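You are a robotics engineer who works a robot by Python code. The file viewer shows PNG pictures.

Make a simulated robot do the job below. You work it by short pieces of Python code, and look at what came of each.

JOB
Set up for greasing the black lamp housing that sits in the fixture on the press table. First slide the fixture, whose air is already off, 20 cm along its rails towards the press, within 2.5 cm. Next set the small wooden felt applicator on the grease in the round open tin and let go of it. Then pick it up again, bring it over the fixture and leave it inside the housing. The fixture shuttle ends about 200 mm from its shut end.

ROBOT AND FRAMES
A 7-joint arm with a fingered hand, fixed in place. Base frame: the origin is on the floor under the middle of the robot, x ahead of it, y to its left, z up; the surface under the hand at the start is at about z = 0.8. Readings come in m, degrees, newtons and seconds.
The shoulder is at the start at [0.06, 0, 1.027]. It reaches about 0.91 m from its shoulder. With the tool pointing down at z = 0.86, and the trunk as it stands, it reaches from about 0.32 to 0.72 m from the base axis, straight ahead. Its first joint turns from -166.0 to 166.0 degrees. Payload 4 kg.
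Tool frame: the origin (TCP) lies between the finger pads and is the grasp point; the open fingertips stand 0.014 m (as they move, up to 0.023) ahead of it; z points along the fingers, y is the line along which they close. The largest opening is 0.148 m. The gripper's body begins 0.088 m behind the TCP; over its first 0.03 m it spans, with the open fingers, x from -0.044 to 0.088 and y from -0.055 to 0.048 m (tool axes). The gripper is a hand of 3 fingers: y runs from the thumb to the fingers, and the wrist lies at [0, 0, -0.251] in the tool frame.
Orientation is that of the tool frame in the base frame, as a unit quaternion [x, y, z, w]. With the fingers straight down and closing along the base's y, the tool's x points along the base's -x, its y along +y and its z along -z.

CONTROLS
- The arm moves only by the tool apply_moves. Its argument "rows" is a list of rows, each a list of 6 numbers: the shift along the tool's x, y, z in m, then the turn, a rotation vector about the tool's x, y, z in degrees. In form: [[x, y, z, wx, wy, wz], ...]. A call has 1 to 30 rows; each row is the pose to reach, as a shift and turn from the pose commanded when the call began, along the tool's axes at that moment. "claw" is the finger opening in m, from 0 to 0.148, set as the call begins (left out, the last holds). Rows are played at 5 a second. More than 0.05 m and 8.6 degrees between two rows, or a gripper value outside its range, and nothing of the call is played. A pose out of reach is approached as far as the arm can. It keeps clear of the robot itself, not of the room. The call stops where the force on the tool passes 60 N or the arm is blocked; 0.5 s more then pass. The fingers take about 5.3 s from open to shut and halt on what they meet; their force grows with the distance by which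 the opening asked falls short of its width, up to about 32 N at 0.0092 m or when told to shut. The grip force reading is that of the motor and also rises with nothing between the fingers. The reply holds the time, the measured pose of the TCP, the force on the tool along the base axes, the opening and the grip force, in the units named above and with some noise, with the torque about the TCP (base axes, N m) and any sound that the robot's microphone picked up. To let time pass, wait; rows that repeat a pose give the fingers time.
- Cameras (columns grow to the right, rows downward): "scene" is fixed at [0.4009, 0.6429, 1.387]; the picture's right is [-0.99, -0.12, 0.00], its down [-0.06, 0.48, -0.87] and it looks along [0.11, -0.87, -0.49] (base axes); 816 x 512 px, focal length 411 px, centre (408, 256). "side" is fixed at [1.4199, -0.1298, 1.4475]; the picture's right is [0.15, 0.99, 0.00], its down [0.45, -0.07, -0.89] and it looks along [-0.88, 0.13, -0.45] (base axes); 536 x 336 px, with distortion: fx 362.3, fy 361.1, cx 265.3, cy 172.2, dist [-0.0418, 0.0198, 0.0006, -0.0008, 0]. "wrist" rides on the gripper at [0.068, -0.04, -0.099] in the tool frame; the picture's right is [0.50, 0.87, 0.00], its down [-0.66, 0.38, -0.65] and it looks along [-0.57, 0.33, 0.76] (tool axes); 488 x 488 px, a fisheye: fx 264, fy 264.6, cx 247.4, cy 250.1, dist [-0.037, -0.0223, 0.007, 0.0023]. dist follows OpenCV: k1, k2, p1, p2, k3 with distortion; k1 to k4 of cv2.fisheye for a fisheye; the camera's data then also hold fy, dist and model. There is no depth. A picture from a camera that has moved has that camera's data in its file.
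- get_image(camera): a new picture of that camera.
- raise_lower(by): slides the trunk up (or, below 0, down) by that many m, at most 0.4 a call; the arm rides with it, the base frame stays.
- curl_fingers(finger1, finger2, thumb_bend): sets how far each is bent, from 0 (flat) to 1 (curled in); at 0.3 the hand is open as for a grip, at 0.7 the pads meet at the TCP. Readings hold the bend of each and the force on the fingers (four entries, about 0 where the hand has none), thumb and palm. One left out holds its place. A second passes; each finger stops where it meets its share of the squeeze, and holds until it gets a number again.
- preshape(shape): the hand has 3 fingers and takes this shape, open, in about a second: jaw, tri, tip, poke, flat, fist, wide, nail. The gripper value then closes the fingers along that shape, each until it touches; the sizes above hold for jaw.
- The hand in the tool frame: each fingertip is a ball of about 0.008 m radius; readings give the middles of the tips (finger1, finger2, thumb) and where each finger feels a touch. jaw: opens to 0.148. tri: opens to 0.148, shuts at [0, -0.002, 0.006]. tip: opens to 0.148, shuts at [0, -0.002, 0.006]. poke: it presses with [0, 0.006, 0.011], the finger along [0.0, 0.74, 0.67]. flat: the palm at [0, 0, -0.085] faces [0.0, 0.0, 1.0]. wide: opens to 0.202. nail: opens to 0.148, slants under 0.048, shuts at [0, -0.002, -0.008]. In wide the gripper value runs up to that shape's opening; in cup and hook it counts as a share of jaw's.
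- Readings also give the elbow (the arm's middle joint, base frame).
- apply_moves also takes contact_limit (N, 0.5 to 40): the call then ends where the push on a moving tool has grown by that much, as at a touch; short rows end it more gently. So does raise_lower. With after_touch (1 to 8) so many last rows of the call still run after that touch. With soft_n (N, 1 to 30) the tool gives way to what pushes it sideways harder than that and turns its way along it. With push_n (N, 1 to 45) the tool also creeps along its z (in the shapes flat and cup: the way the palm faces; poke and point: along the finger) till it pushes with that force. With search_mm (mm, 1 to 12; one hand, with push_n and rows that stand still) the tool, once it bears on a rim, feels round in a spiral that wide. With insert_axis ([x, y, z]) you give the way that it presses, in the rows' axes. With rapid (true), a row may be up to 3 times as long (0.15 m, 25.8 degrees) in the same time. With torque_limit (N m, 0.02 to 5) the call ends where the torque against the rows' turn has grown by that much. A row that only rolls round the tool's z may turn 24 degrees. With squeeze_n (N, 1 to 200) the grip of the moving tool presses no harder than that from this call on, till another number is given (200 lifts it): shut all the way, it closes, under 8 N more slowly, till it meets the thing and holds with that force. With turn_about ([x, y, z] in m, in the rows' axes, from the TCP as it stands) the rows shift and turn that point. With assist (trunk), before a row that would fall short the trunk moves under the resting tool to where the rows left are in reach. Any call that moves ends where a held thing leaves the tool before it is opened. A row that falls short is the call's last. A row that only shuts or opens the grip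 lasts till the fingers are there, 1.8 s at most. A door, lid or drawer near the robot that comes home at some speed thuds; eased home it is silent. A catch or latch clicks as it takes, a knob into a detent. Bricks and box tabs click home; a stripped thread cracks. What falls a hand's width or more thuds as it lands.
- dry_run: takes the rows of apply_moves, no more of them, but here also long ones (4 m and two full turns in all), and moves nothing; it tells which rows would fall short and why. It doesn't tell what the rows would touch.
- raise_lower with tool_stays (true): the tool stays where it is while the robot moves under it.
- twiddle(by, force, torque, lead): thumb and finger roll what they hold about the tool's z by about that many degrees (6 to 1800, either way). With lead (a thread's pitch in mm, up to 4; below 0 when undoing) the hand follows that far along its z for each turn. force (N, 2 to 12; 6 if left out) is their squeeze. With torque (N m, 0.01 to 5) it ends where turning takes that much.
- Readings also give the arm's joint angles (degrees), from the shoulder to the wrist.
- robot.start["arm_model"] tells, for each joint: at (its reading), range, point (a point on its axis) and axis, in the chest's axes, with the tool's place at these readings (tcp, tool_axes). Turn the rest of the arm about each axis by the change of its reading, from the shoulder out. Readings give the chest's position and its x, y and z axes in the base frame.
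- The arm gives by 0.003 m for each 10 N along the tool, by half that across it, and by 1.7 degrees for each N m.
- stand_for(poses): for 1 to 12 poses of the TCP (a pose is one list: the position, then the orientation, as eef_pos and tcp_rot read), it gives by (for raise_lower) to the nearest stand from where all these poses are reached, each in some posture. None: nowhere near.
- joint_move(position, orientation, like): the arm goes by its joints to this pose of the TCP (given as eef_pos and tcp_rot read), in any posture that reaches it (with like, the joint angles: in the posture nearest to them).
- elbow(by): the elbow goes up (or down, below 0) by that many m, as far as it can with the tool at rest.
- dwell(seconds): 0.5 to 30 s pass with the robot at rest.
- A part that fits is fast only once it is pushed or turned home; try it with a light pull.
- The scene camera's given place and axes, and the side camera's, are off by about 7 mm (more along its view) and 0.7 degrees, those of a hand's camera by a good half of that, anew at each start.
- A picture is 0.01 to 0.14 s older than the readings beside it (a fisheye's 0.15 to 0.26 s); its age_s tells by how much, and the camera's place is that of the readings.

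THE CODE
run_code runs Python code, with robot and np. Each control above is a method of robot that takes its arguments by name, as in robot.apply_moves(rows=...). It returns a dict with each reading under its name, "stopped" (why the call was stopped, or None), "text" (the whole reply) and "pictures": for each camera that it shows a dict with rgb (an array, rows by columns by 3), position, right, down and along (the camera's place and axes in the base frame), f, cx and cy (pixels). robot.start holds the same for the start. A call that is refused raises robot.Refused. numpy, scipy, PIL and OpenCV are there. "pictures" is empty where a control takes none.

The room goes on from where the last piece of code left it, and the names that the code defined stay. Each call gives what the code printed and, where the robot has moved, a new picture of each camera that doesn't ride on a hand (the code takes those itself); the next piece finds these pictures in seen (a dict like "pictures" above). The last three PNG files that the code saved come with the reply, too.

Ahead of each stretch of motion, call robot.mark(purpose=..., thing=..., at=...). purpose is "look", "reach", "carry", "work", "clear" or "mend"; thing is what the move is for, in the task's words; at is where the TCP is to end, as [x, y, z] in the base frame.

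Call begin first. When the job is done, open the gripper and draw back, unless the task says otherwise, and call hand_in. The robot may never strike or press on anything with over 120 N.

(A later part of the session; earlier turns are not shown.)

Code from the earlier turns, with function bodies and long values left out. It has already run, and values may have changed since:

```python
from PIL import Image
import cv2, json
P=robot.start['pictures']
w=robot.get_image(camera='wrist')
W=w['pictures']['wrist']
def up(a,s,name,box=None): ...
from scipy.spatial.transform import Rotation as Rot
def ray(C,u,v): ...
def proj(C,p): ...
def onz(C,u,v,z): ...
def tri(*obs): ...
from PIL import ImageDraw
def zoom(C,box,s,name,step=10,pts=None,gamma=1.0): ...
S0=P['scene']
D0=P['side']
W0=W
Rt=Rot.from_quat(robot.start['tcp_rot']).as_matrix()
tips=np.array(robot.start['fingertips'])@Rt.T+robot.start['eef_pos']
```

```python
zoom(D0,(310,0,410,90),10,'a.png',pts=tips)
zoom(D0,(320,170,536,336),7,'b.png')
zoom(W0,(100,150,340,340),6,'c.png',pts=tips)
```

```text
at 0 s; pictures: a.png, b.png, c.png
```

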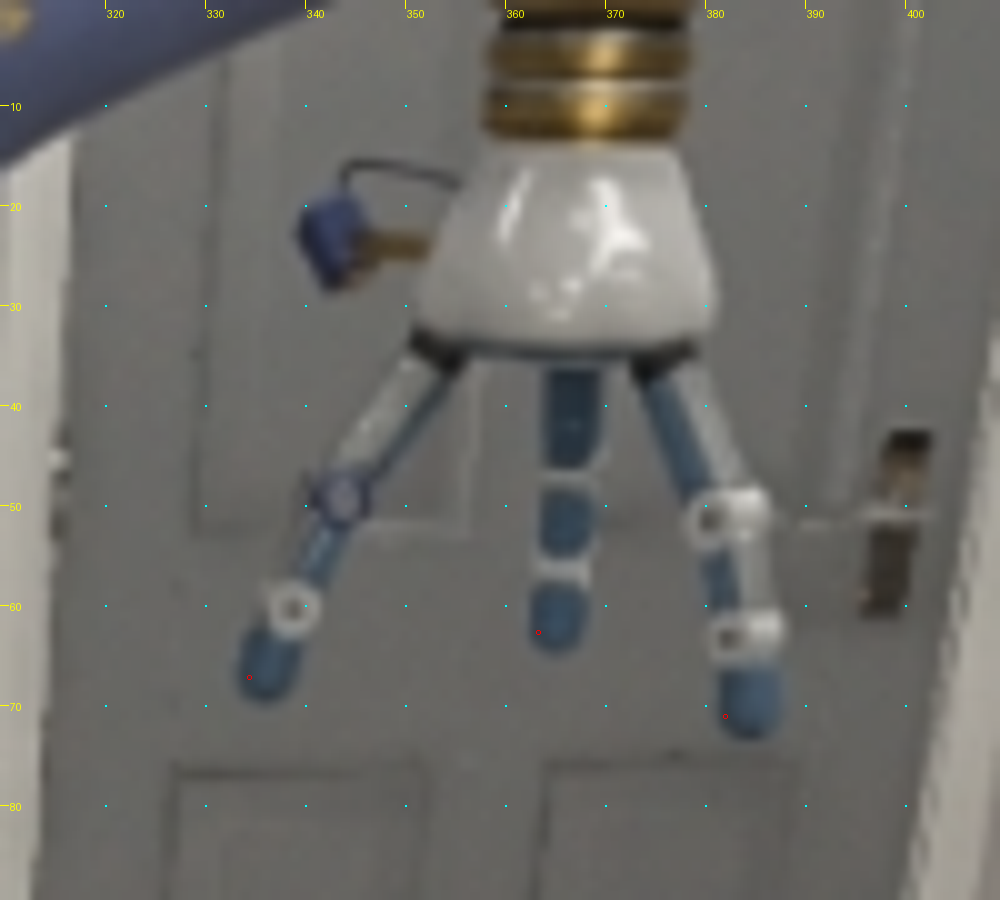

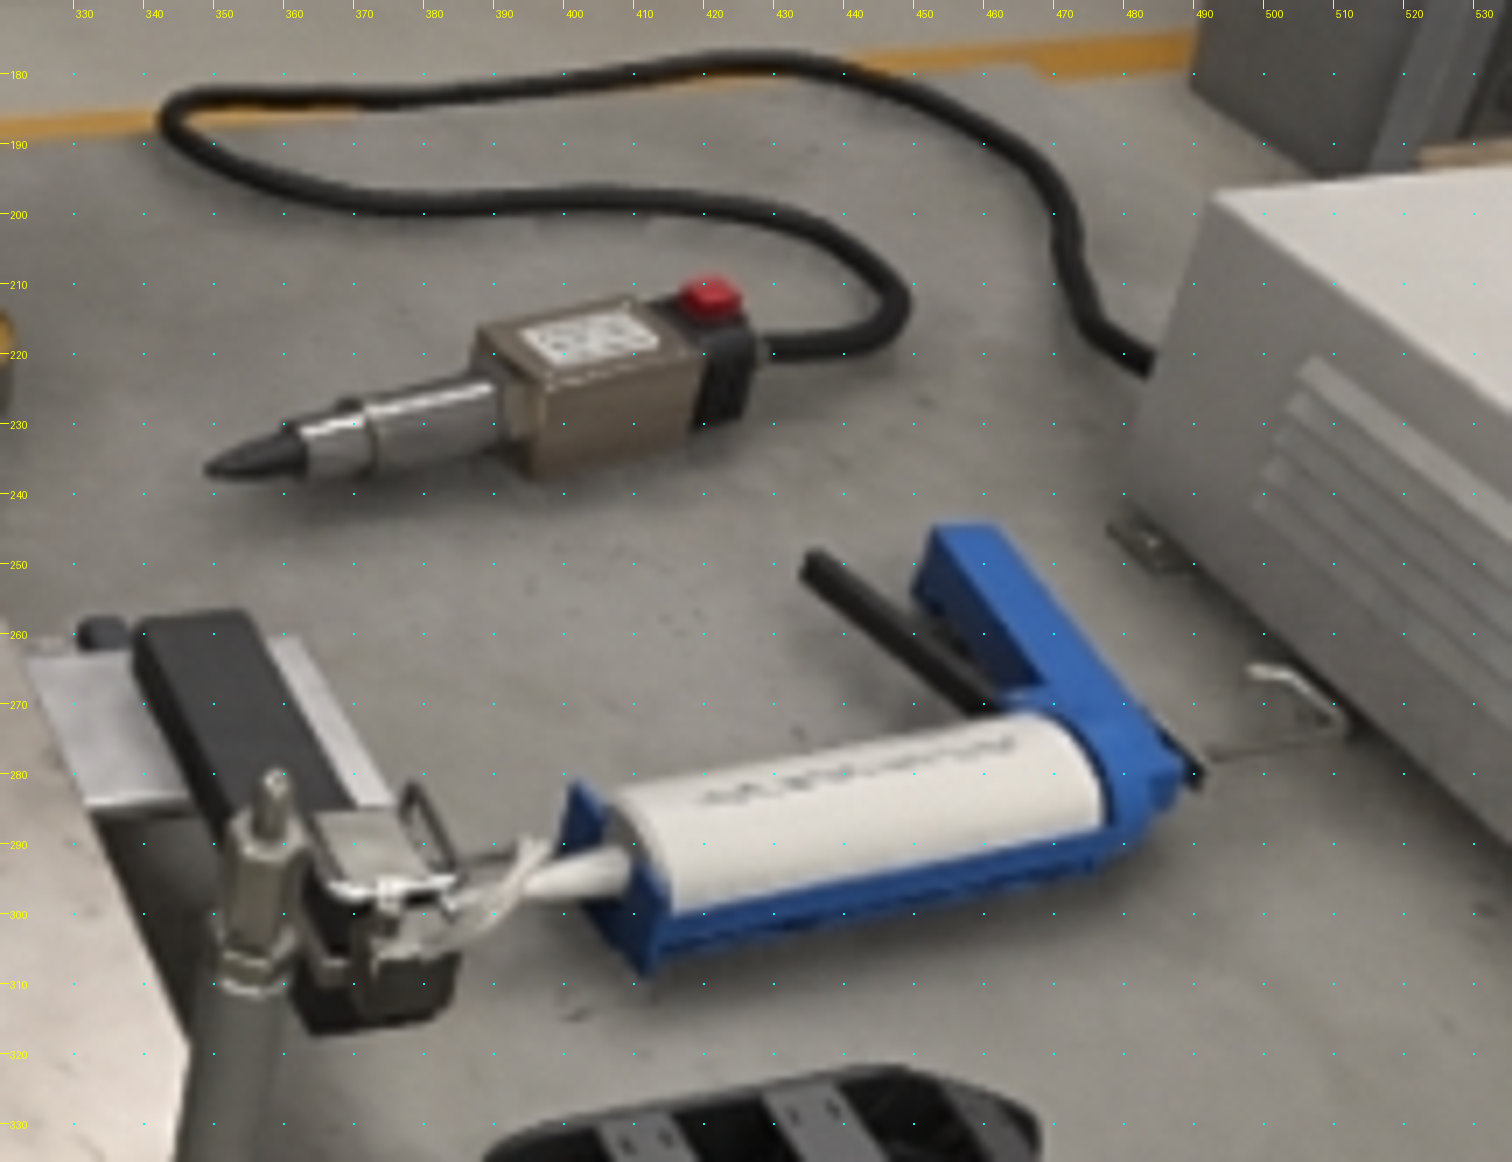

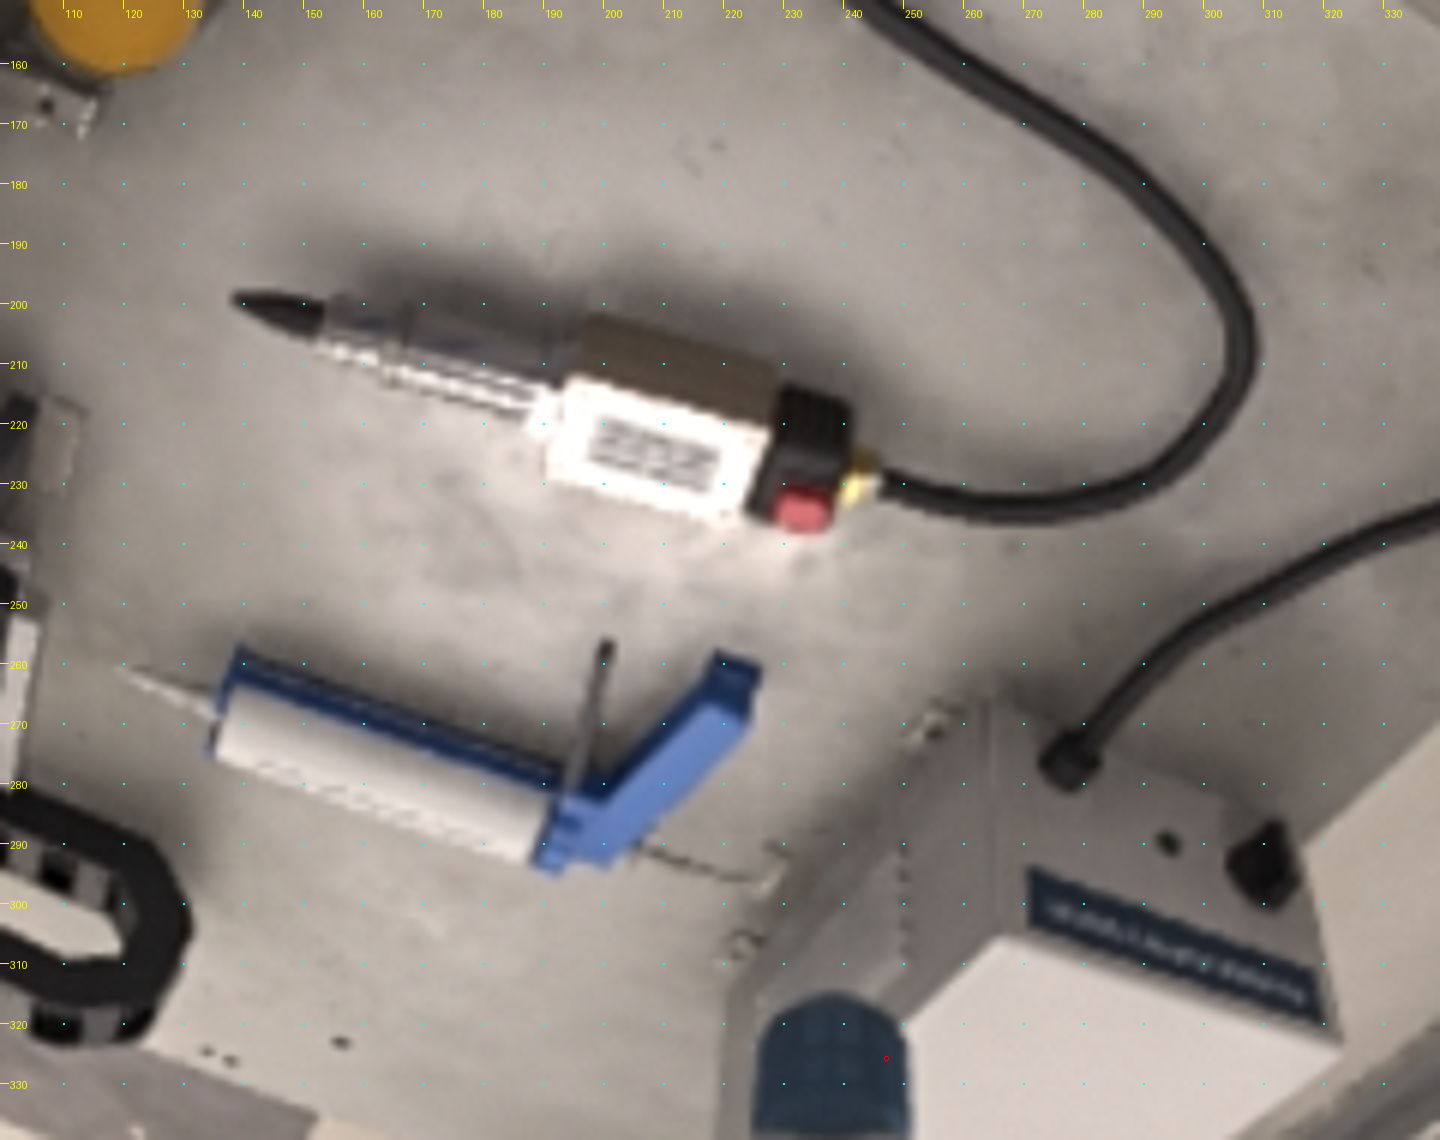

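```python
zoom(S0,(60,380,330,512),6,'a.png')
zoom(D0,(0,150,230,336),6,'b.png')
zoom(W0,(50,120,460,350),3.5,'c.png',pts=tips,step=20)
```

```text
at 0 s; pictures: a.png, b.png, c.png
```

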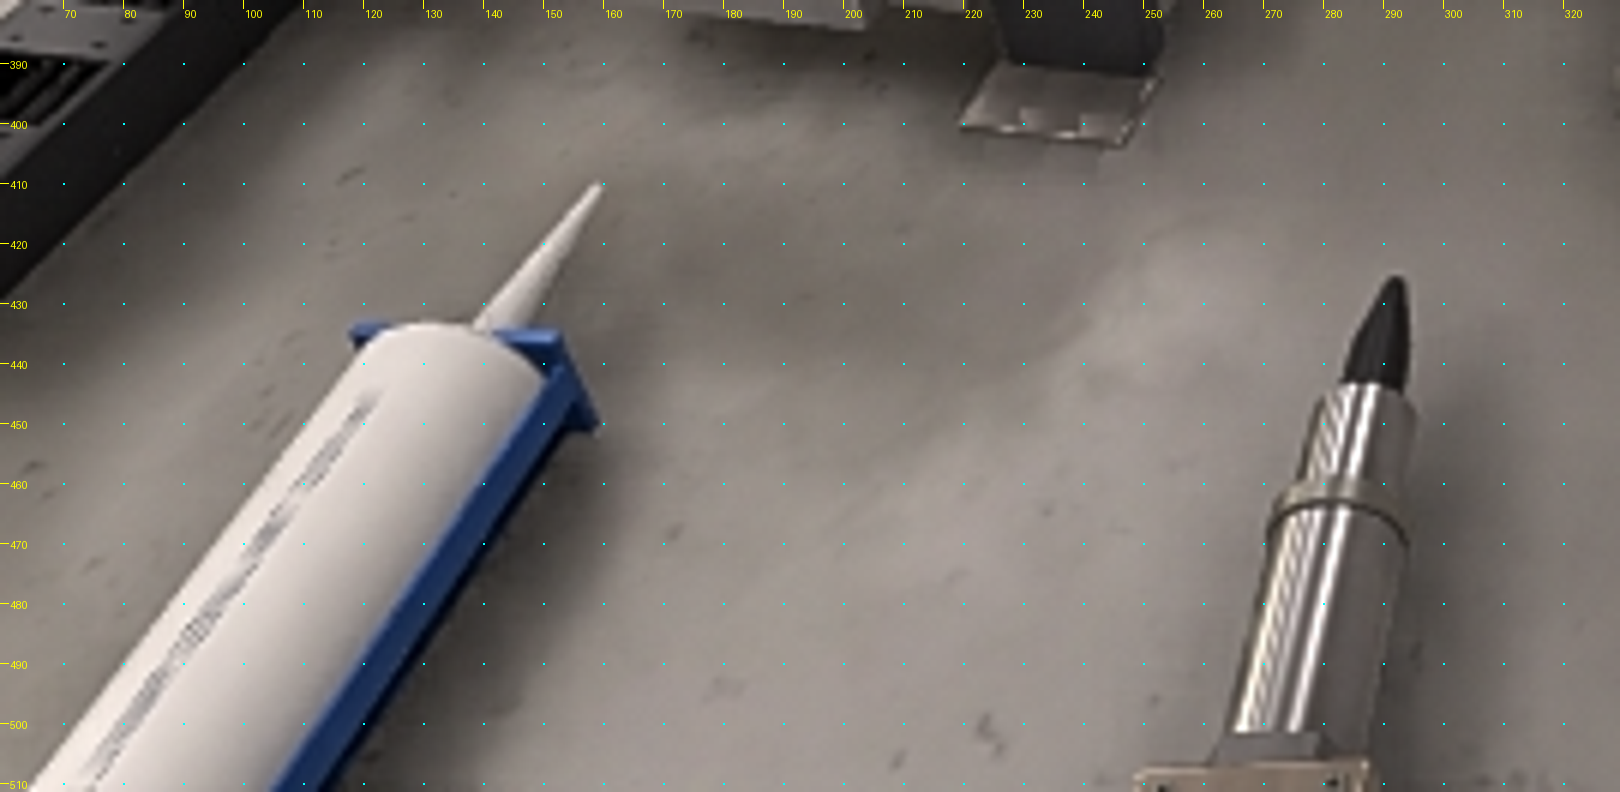

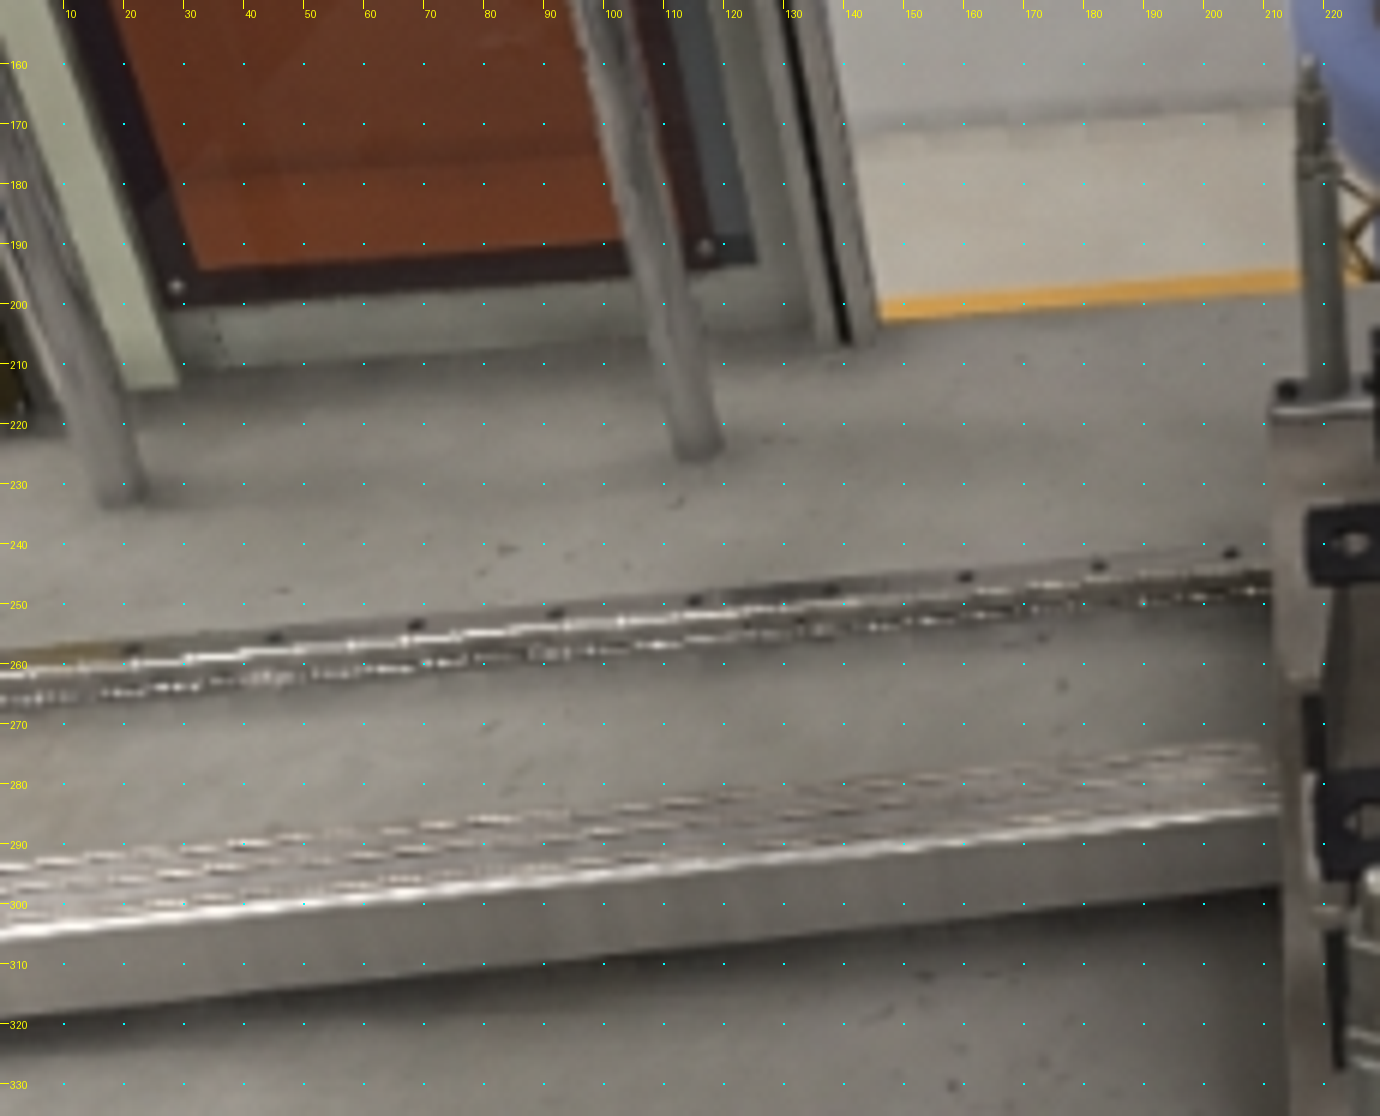

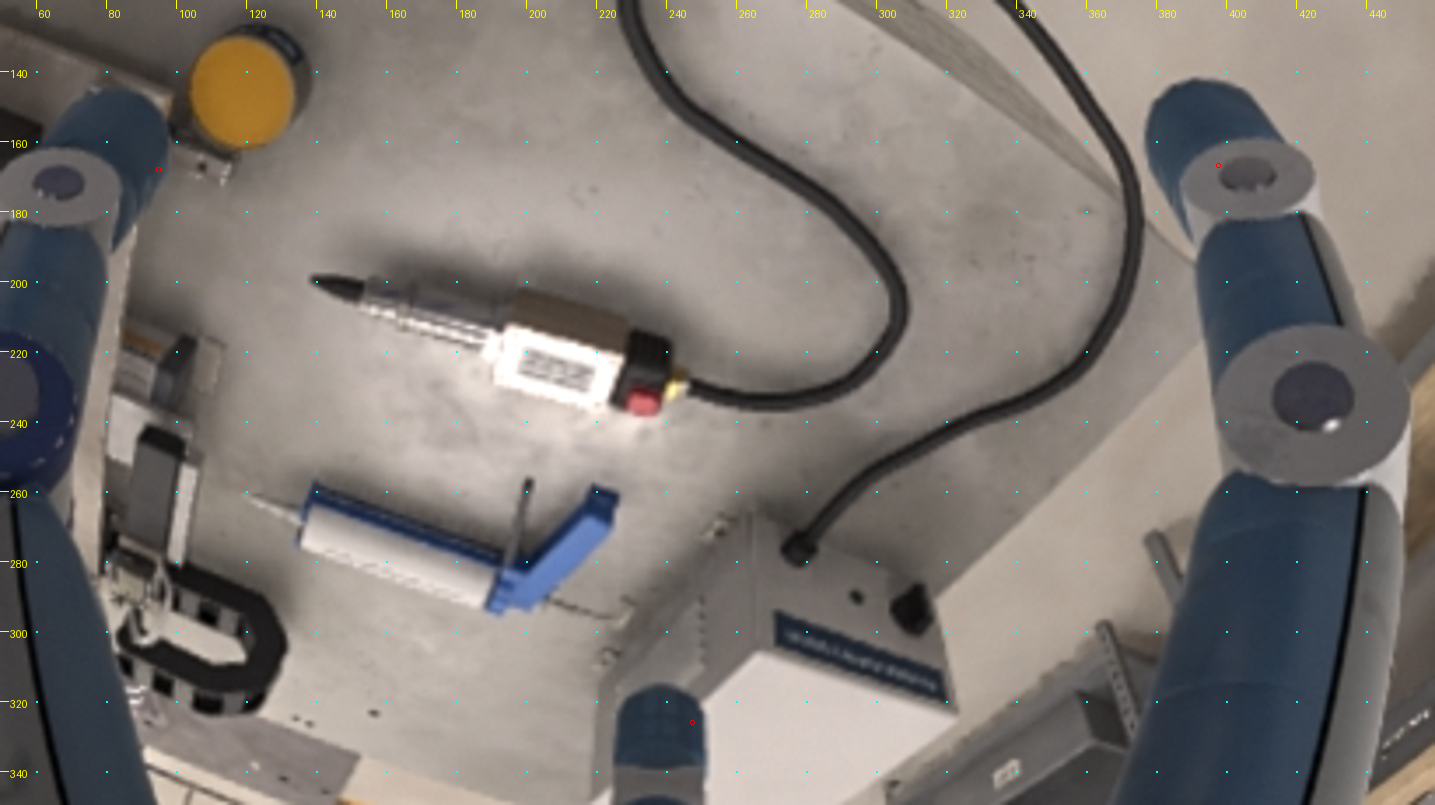

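```python
from scipy.optimize import least_squares
def corr(C,x):
    R=np.stack([C['right'],C['down'],C['along']],1)
    U,_,Vt=np.linalg.svd(R);R=U@Vt
    R2=R@Rot.from_rotvec(x[3:6]).as_matrix()
    C2=dict(C);C2['position']=np.array(C['position'])+R@x[:3]
    C2['right'],C2['down'],C2['along']=R2.T
    return C2
views={'S':(S0,0),'D':(D0,1),'W0':(W0,2)}
nomtips=np.array([[0.071,0.041,0.006],[-0.071,0.041,0.006],[0,-0.082,0.006]])
tips=nomtips@Rot.from_quat([0.0005,1,0,0]).as_matrix().T+np.array([0.3272,0.3342,1.2427])
known={'f1':tips[0],'f2':tips[1],'th':tips[2]}
obs={
'f1':[('S',651.5,273,1.5),('D',365,62,.7),('W0',393,158.5,2)],
'f2':[('S',449,261,1.5),('D',384.4,70.4,.7),('W0',238,326.5,2)],
'th':[('S',525.5,204,1.2),('D',336,66.8,.7),('W0',81,161.5,2)],
'A':[('S',360.7,262.5,.7),('D',291.7,154.5,.7),('W0',34.3,194.5,1)],
'B':[('S',381.7,215.8,.7),('D',217.3,159.5,.7)],
'C':[('S',94.5,244.5,.7),('D',358.8,280.5,.7)],
'Dp':[('S',164,203.5,.7),('D',228.7,295,.7)],
'tin':[('S',369.7,390,.7),('D',307.7,217.3,1),('W0',118.5,146,.7)],
'app':[('S',452.5,388,1),('W0',135,85,1)],
'wt':[('S',292.2,426,.7),('D',349,236.6,.7),('W0',138,199.3,.7)],
'gt':[('S',159,410.3,.7),('W0',119.5,260.7,1)],
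'pc':[('S',373,358.5,1),('W0',97,147,1.5)],
'rh':[('S',336.3,383.7,.7),('W0',107,167,.7)],
'sB':[('S',380.5,288.5,.7),('W0',28.7,132.5,.7),('D',228.3,213.3,1)],
'sA':[('S',361,348.5,.7),('D',296.5,207.7,.7)],
'red':[('D',421,211,.7),('W0',233,235,.7)],
'boxc':[('D',492.7,197.7,.7),('W0',266.5,305.3,.7)],
'trig':[('D',435.3,249.5,1),('W0',200.3,257.5,1)],
'boxscrew':[('D',484,246.7,1),('W0',255,270,1)],
'gunc':[('S',152,435,1),('D',401.5,281.5,1),('W0',137,264,1.5)],
'gunc2':[('S',118,434,1),('D',412,297,1.5),('W0',134,275.5,1)],
's1':[('S',236.7,273.3,.7),('D',297,230.3,.7)],
's2':[('S',205.3,269,.7),('D',299.7,250.7,.7)],
's3':[('S',183,258.8,.7),('D',301.6,261,.7)],
's4':[('S',164.5,252,.7),('D',304,272,.7)],
}
def BA(verbose=True):
    global X,PT
    names=[n for n in obs if n not in known]
    x0=[np.zeros(18)]+[tri(*[(views[o[0]][0],o[1],o[2]) for o in obs[n]])[0] for n in names]
    x0=np.concatenate(x0)
    sig=np.array([.005,.005,.008]+[np.radians(.5)]*3);sig=np.concatenate([sig,sig,sig*.6])
    def res(x,det=False):
        V={k:corr(C,x[6*i:6*i+6]) for k,(C,i) in views.items()}
        pts=dict(known);pts.update({n:x[18+3*j:21+3*j] for j,n in enumerate(names)})
        r=list(x[:18]/sig);out={}
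        for n in obs:
            out[n]=[]
            for k,u,v,s in obs[n]:
                e=proj(V[k],pts[n])-[u,v];r+=list(e/s);out[n].append((k,e.round(1).tolist()))
        return (pts,out) if det else np.array(r)
    s=least_squares(res,x0,loss='soft_l1',f_scale=2,x_scale=0.01)
    X=s.x[:18].reshape(3,6);PT,out=res(s.x,True)
    print((X[:,:3]*1000).round(1),np.degrees(X[:,3:]).round(2))
    if verbose:
        for n in PT: print(n,np.round(PT[n],4),out[n])
BA()
S=corr(S0,X[0]);D=corr(D0,X[1])
```

```text
[[ 3.4 -0.8 -0.4]
 [-2.7 -0.1  7.4]
 [ 5.6  1.6  5. ]] [[ 0.09  0.33 -0.08]
 [ 0.04 -0.08  0.06]
 [-0.1   0.13 -0.16]]
f1 [0.2562 0.3753 1.2367] [('S', [-0.7, 0.3]), ('D', [0.2, -0.0]), ('W0', [0.4, 0.6])]
f2 [0.3982 0.3751 1.2367] [('S', [0.5, -0.5]), ('D', [-0.3, -0.0]), ('W0', [0.3, -1.2])]
th [0.3271 0.2522 1.2367] [('S', [0.5, -0.2]), ('D', [0.2, 0.1]), ('W0', [0.5, 0.4])]
A [0.5442 0.0708 1.0502] [('S', [-0.2, 0.0]), ('D', [-0.0, -0.2]), ('W0', [0.1, -0.4])]
B [ 0.5442 -0.1274  1.0484] [('S', [0.0, -0.1]), ('D', [0.1, 0.1])]
C [1.0239 0.0699 1.0506] [('S', [-0.4, 0.3]), ('D', [-0.4, -0.2])]
Dp [ 1.0247 -0.1264  1.0513] [('S', [0.3, -0.3]), ('D', [0.2, 0.2])]
tin [0.525  0.1344 0.8278] [('S', [0.0, 0.1]), ('D', [0.9, 0.1]), ('W0', [-0.3, -0.2])]
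app [0.3803 0.1261 0.8432] [('S', [0.1, 0.0]), ('W0', [-0.1, 0.1])]
wt [0.6343 0.2226 0.8268] [('S', [-0.2, -0.1]), ('D', [-0.1, -0.1]), ('W0', [0.2, -0.3])]
gt [0.865  0.2213 0.8279] [('S', [0.0, 0.0]), ('W0', [-0.1, 0.1])]
pc [0.5242 0.1002 0.8701] [('S', [0.1, 0.1]), ('W0', [-0.2, 0.1])]
rh [0.5906 0.1199 0.82  ] [('S', [-0.1, -0.1]), ('W0', [0.2, -0.1])]
sB [ 0.5472 -0.1074  0.8809] [('S', [0.4, 0.2]), ('W0', [-0.1, 0.4]), ('D', [-0.1, 0.1])]
sA [0.548  0.0896 0.8815] [('S', [-0.0, 0.0]), ('D', [-0.0, -0.0])]
red [0.5934 0.458  0.8621] [('D', [0.0, -0.0]), ('W0', [-0.0, -0.0])]
boxc [0.6824 0.6012 0.9473] [('D', [0.1, -0.1]), ('W0', [-0.1, -0.1])]
trig [0.7274 0.4298 0.8278] [('D', [-0.3, 0.1]), ('W0', [0.2, 0.2])]
boxscrew [0.7141 0.5923 0.8054] [('D', [-0.5, 0.3]), ('W0', [0.3, 0.5])]
gunc [0.8354 0.2752 0.84  ] [('S', [-0.1, 0.2]), ('D', [-0.2, -0.1]), ('W0', [-0.5, 0.4])]
gunc2 [0.8875 0.2794 0.8403] [('S', [0.6, -0.2]), ('D', [2.2, 0.7]), ('W0', [0.2, 0.4])]
s1 [0.7936 0.0295 0.9844] [('S', [-0.2, 0.3]), ('D', [-0.3, -0.3])]
s2 [0.8612 0.0201 0.9836] [('S', [0.0, -0.0]), ('D', [0.0, 0.0])]
s3 [0.9079 0.0119 0.998 ] [('S', [0.0, -0.0]), ('D', [0.0, 0.0])]
s4 [0.947  0.0063 1.0072] [('S', [0.0, -0.0]), ('D', [0.0, 0.0])]
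at 0 s; pictures: none, as the robot has not moved
```

```python
for uv in [(22,257.7),(69,253.7),(115.3,249.5),(160.3,245.5),(204.7,241.5)]: print('rail',onz(D,*uv,.82).round(4))
for uv in [(399.3,207.5),(397,215),(394.3,222),(391.5,230)]: print('railS',onz(S,*uv,.82).round(4))
print('frame post',onz(D,140,207,.8),onz(D,146,206,.8),onz(D,135,207,.8),onz(S,473,265,.8),onz(S,467,265,.8),'rod',onz(D,116,225,.8))
print('rim1',tri((S,196,254),(D,285,261)))
print('rim2',tri((S,286,265.5),(D,281,204)))
print('rim3',tri((S,336,253),(D,243,195.5)),tri((S,336,253),(D,238,197)))
print('rim4',tri((S,213,227),(D,260,240)))
print('rim5',tri((S,208,246),(D,272,256)))
# post profile
o,_=ray(S,0,0)
for v in (262,270,286,290,294,346):
    zs=np.linspace(.85,1.06,211); uv=proj(S,[[.5442,.0708+(0 if v==262 else .01),z] for z in zs]); i=np.argmin(abs(uv[:,1]-v)); print(v,zs[i],uv[i])
print('post dia',11.3/S['f']*((np.array([.5442,.0708,.95])-S['position'])@S['along']))
for uv in [(443,376.5),(468.5,384),(463,400),(436.5,391.5)]: print('app',onz(S,*uv,.843).round(4))
for uv in [(436,406),(462,414.5)]: print('appb',onz(S,*uv,.80).round(4))
for uv in [(348,392),(392,388),(371,372.5),(368,407)]: print('tin',onz(S,*uv,.83).round(4))
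zoom(S0,(175,210,360,300),8,'a.png',gamma=.4)
zoom(D0,(220,185,320,330),9,'b.png',gamma=.4)
```

```text
rail [ 0.5862 -0.6561  0.82  ]
rail [ 0.5868 -0.5373  0.82  ]
rail [ 0.5863 -0.4177  0.82  ]
rail [ 0.5863 -0.2984  0.82  ]
rail [ 0.5863 -0.1778  0.82  ]
railS [ 0.593  -0.7264  0.82  ]
railS [ 0.5915 -0.658   0.82  ]
railS [ 0.592  -0.5987  0.82  ]
railS [ 0.5916 -0.5362  0.82  ]
frame post [ 0.34006473 -0.39269727  0.8       ] [ 0.33657924 -0.37365764  0.8       ] [ 0.33757032 -0.40931961  0.8       ] [ 0.33337235 -0.37950105  0.8       ] [ 0.35027911 -0.37732822  0.8       ] rod [ 0.43661363 -0.45025813  0.8       ]
rim1 (array([ 0.8993, -0.0169,  0.994 ]), [0.0007, 0.0007])
rim2 (array([0.7031, 0.0116, 0.9972]), [0.001, 0.001])
rim3 (array([ 0.6306, -0.0705,  0.985 ]), [0.0004, 0.0004]) (array([ 0.6329, -0.082 ,  0.9809]), [0.0019, 0.0019])
rim4 (array([ 0.8796, -0.0612,  1.0332]), [0.0001, 0.0001])
rim5 (array([ 0.887 , -0.0403,  0.9996]), [0.0005, 0.0005])
262 1.0510000000000002 [360.46106292 262.08650574]
270 1.042 [359.39473635 269.89702359]
286 1.0110000000000001 [360.3860592  285.82849867]
290 1.0030000000000001 [360.63485677 289.82690569]
294 0.9950000000000001 [360.8808661  293.78050314]
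346 0.88 [364.13529262 346.08214717]
post dia 0.019911688153339907
app [0.398 0.101 0.843]
app [0.3528 0.1132 0.843 ]
app [0.3622 0.15   0.843 ]
app [0.4074 0.1371 0.843 ]
appb [0.4071 0.1307 0.8   ]
appb [0.361  0.1435 0.8   ]
tin [0.5614 0.1455 0.83  ]
tin [0.4864 0.1269 0.83  ]
tin [0.5307 0.0947 0.83  ]
tin [0.52   0.1731 0.83  ]
at 0 s; pictures: a.png, b.png
```

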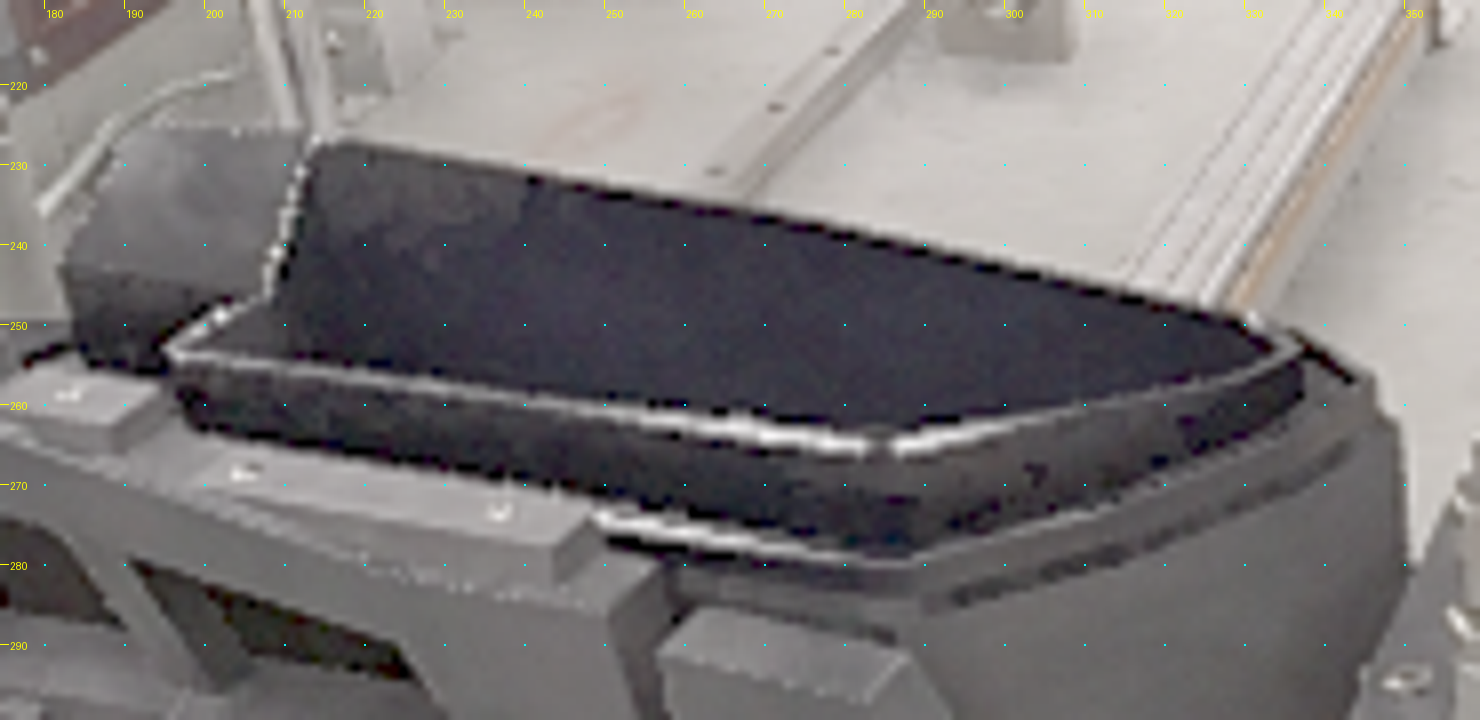

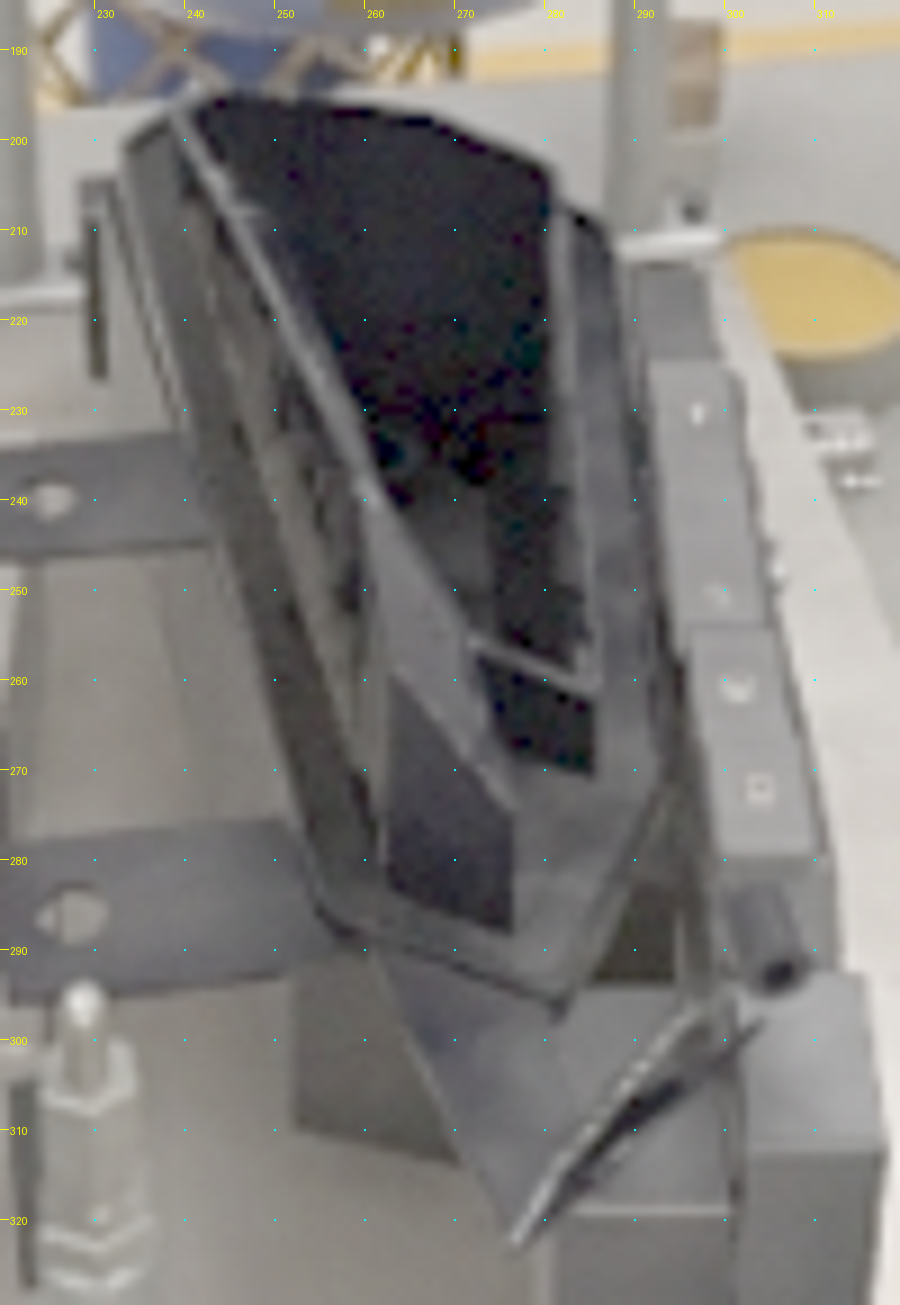

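```python
from scipy.spatial.transform import Slerp
from scipy.interpolate import CubicSpline
RD=Rot.from_quat([0,1,0,0])
cmd={'p':np.array([0.3272,0.3342,1.2427]),'R':Rot.from_quat([0.0004,1,0,0])}
def bez(ctrl,t):
    c=[np.array(x,float) for x in ctrl]
    while len(c)>1: c=[(1-t)*a+t*b for a,b in zip(c[:-1],c[1:])]
    return c[0]
def plan(ctrl,R1=None,vmax=.04,n=None,rspan=(0,1),ease=True,start=None):
    st=start or cmd
    R0=st['R'];R1=R0 if R1 is None else R1
    ts=np.linspace(0,1,400);ps=np.array([bez([st['p']]+list(ctrl),t) for t in ts])
    s=np.r_[0,np.cumsum(np.linalg.norm(np.diff(ps,axis=0),axis=1))];L=s[-1]
    ang=np.degrees((R0.inv()*R1).magnitude())
    k=1.5 if ease else 1
    if n is None: n=max(2,int(np.ceil(max(k*L/vmax,k*ang/(rspan[1]-rspan[0])/7.5))))
    sl=Slerp([0,1],Rot.concatenate([R0,R1]));out=[]
    for i in range(1,n+1):
        u=i/n
        if ease:u=3*u*u-2*u**3
        p=np.array([np.interp(u*L,s,ps[:,j]) for j in range(3)]) if L>1e-9 else ps[0]
        out.append((p,sl(float(np.clip((u-rspan[0])/(rspan[1]-rspan[0]),0,1)))))
    return out
def torows(poses):
    Ri=cmd['R'].inv()
    return [[float(x) for x in np.r_[Ri.apply(p-cmd['p']),np.degrees((Ri*R).as_rotvec())]] for p,R in poses]
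def show(r):
    print(r['text'])
def go(poses,quiet=False,**kw):
    global last
    r=robot.apply_moves(rows=torows(poses),**kw);last=r
    if r['stopped'] is None: cmd['p'],cmd['R']=poses[-1][0].copy(),poses[-1][1]
    else:
        print('STOPPED',r['stopped']);cmd['p']=np.array(r['eef_pos']);cmd['R']=Rot.from_quat(r['tcp_rot'])
    if not quiet: show(r)
    return r
def pic(c): return robot.get_image(camera=c)['pictures'][c]
A=np.array([.5442,.0708])
pl=plan([[.52,.10,1.21],[A[0],A[1],1.10]],RD)
print(len(pl),robot.dry_run(rows=torows(pl+[(np.array([*A,.985]),RD),(np.array([A[0],A[1]-.2,.985]),RD)]))['text'])
```

```text
15 every row is in reach
fingertips at the last pose, as now bent (base frame): [[0.473, -0.088, 0.98], [0.615, -0.088, 0.979], [0.544, -0.211, 0.979]]
at 0 s; pictures: scene, side
```

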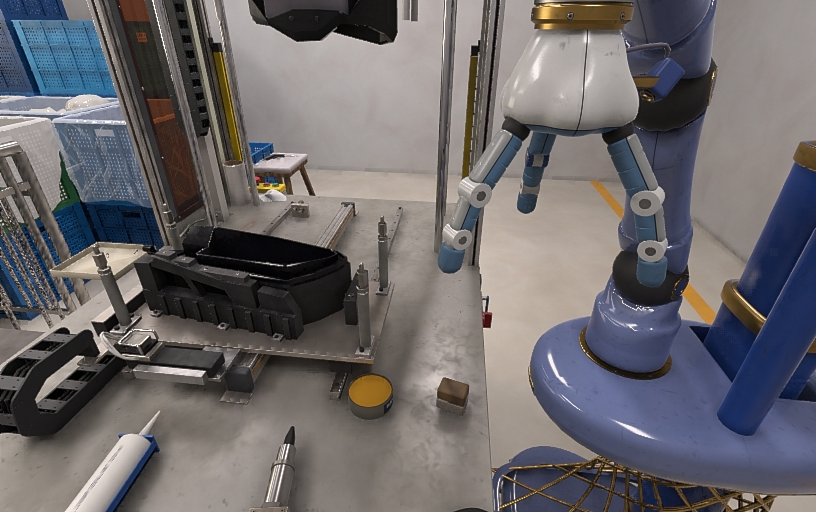

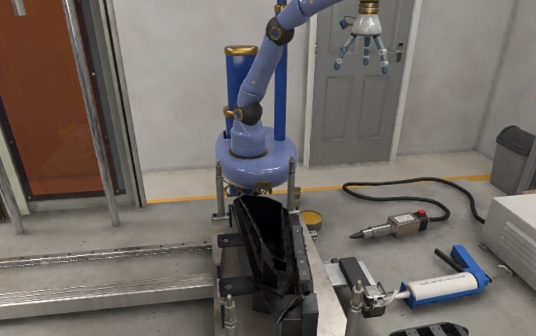

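```python
robot.mark(purpose='reach',thing='fixture',at=[float(A[0]),float(A[1]),.987])
r=go(pl,claw=.06)
import time; time.sleep(.4)
W1=pic('wrist');S1=pic('scene');D1=pic('side');r1=r
zoom(corr(W1,X[2]),(0,0,488,488),3,'a.png',step=20,gamma=.6,pts=[PT['A'],PT['tin'],PT['sA'],PT['wt']])
zoom(S1,(280,80,460,330),5,'b.png')
```

```text
t: 3.5
eef_pos: [0.5444, 0.0709, 1.1019]
tcp_rot: [0.001, 1.0, 0.0, -0.001]
wrist_force: [-0.7, -0.2, -0.1]
ft_torque: [-0.01, -0.01, -0.02]
grip_width: 0.0602
grasp_force: 0.0
shape: jaw
bend: [0.54, 0.54, 0.54]
finger forces: [0.1, 0.1, 0.0, 0.1, 0.1, 0.1]
fingertips: [[0.0328, 0.019, 0.006], [-0.0322, 0.0191, 0.0059], [-0.0002, -0.0381, 0.0052]]
joint angles: [-3.0, 23.3, 8.0, 68.1, -3.1, 88.9, -79.5]
elbow: [0.2221, 0.0135, 1.3223]
joints allow a turn about the tool's z of: [270.0, -100.0]
trunk travel left (down, up): [-0.462, 0.128]
chest position: [0.0001, 0.0002, 1.0264]
chest axes: [[1.0, 0.0, 0.0], [0.0, 1.0, 0.0], [0.0, 0.0, 1.0]]
at 3 s; pictures: scene, side, a.png, b.png
```

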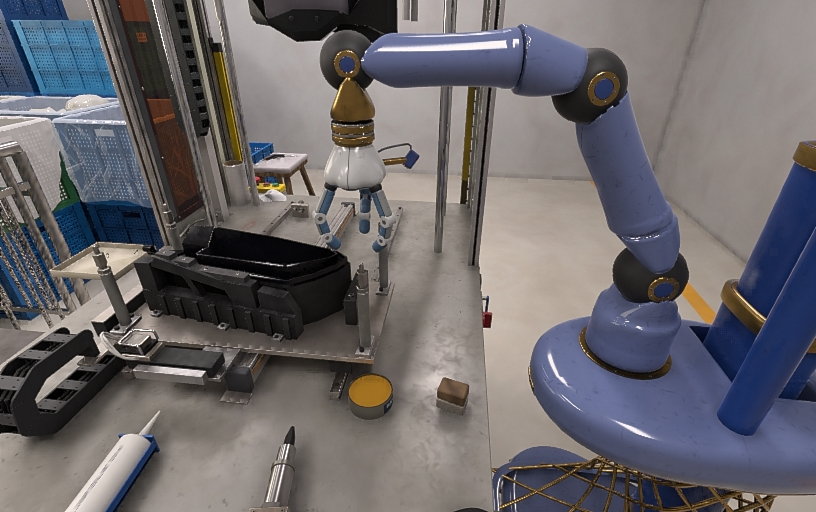

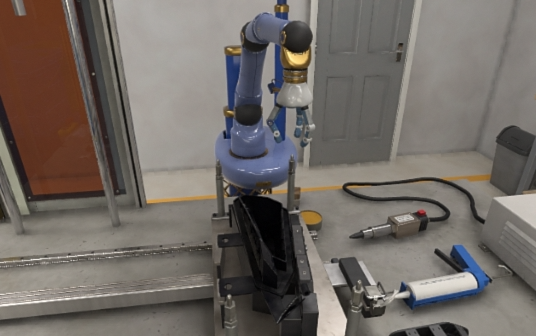

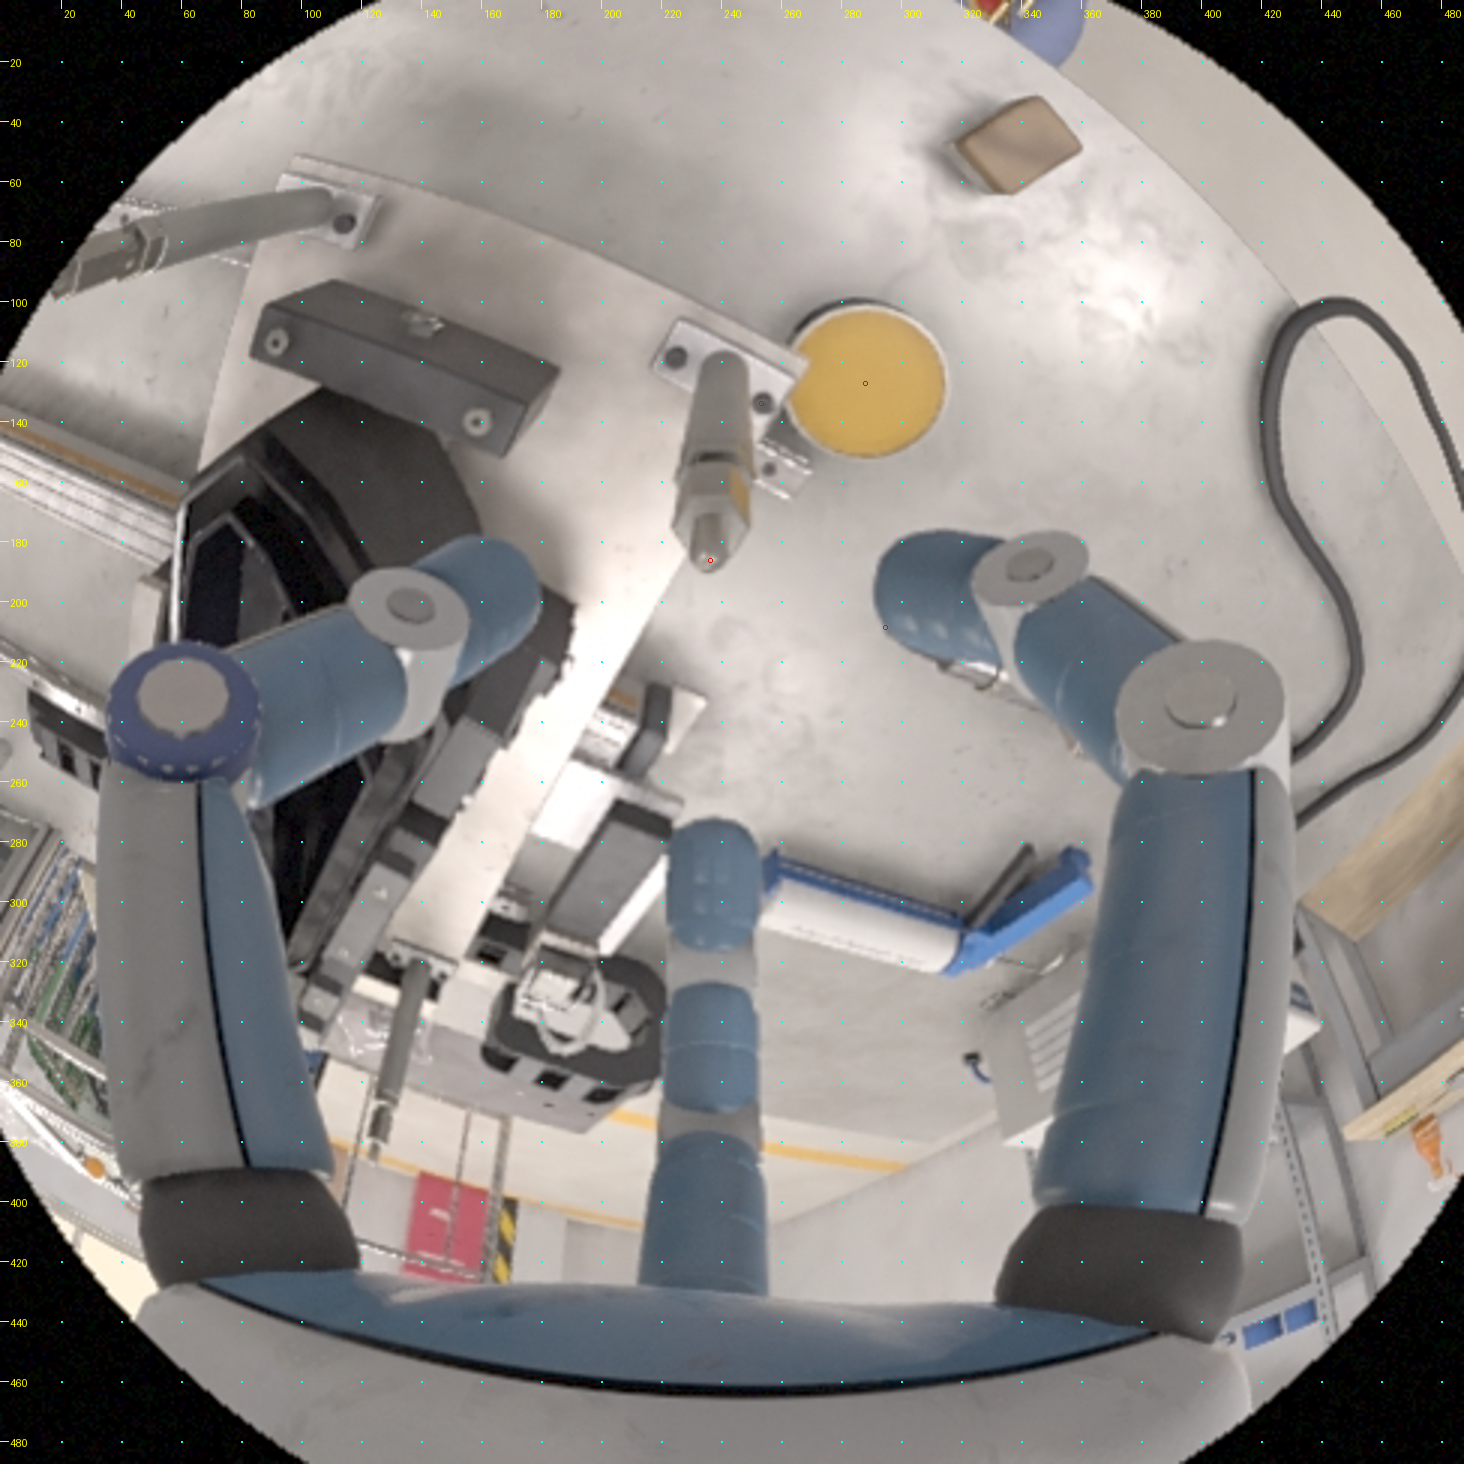

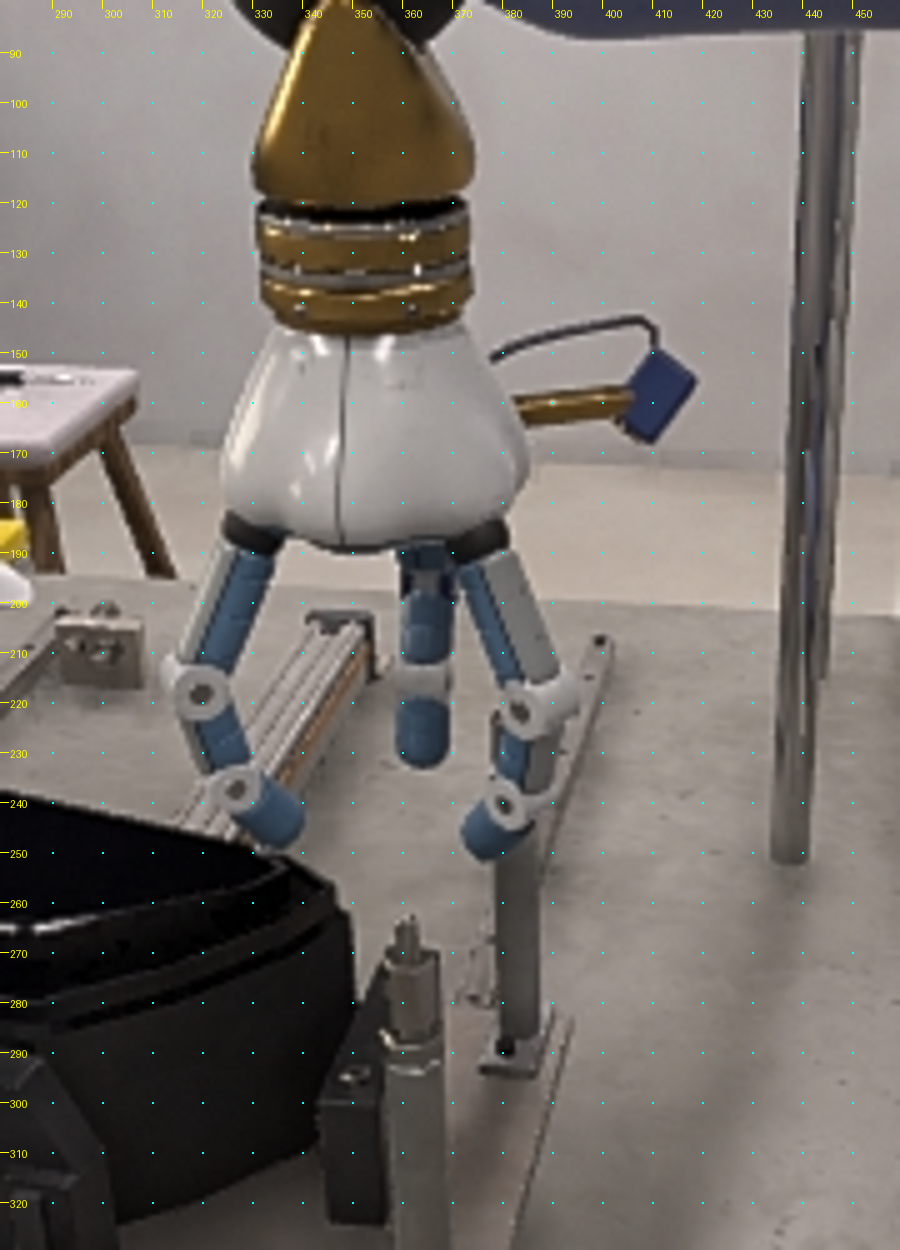

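```python
r=go(plan([[A[0],A[1],.985]],vmax=.028),claw=.042,quiet=True)
print(r['eef_pos'],r['wrist_force'],r['finger forces'])
if r['stopped'] is None:
    r=go([(cmd['p'].copy(),cmd['R'])],claw=0.0)
time.sleep(.3)
W2=pic('wrist');S2=pic('scene');D2=pic('side');r2=r
zoom(corr(W2,X[2]),(0,0,488,488),2.5,'a.png',step=20,gamma=.6)
zoom(S2,(280,180,460,380),5,'b.png')
```

```text
[0.5436, 0.071, 0.9838] [-0.6, 0.4, 0.3] [0.0, 0.1, 0.0, 0.0, 0.0, 0.1]
t: 8.1
eef_pos: [0.5445, 0.0704, 0.983]
tcp_rot: [0.002, 1.0, 0.0, -0.001]
wrist_force: [-2.0, -0.2, -1.5]
mean force: [-0.59, -0.24, 0.01]
ft_torque: [-0.01, 0.02, -0.02]
grip_width: 0.0181
grasp_force: 32.0
shape: jaw
bend: [0.68, 0.67, 0.64]
finger forces: [26.7, 27.2, 0.0, 0.0, 29.0, 0.0]
fingertips: [[0.0115, 0.0066, 0.0046], [-0.0119, 0.0072, 0.0042], [0.0002, -0.0156, 0.0057]]
touch: [[0.0074, 0.0037, 0.0052], [-0.0081, 0.0056, 0.0054], [-0.0012, -0.012, 0.0048]]
joint angles: [-2.4, 25.1, 8.1, 86.3, -3.6, 69.0, -78.8]
elbow: [0.2341, 0.0151, 1.3184]
joints allow a turn about the tool's z of: [300.0, -100.0]
trunk travel left (down, up): [-0.462, 0.128]
chest position: [0.0001, 0.0002, 1.0263]
chest axes: [[1.0, 0.0, 0.0], [0.0, 1.0, 0.0], [0.0, 0.0, 1.0]]
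at 8 s; pictures: scene, side, a.png, b.png
```

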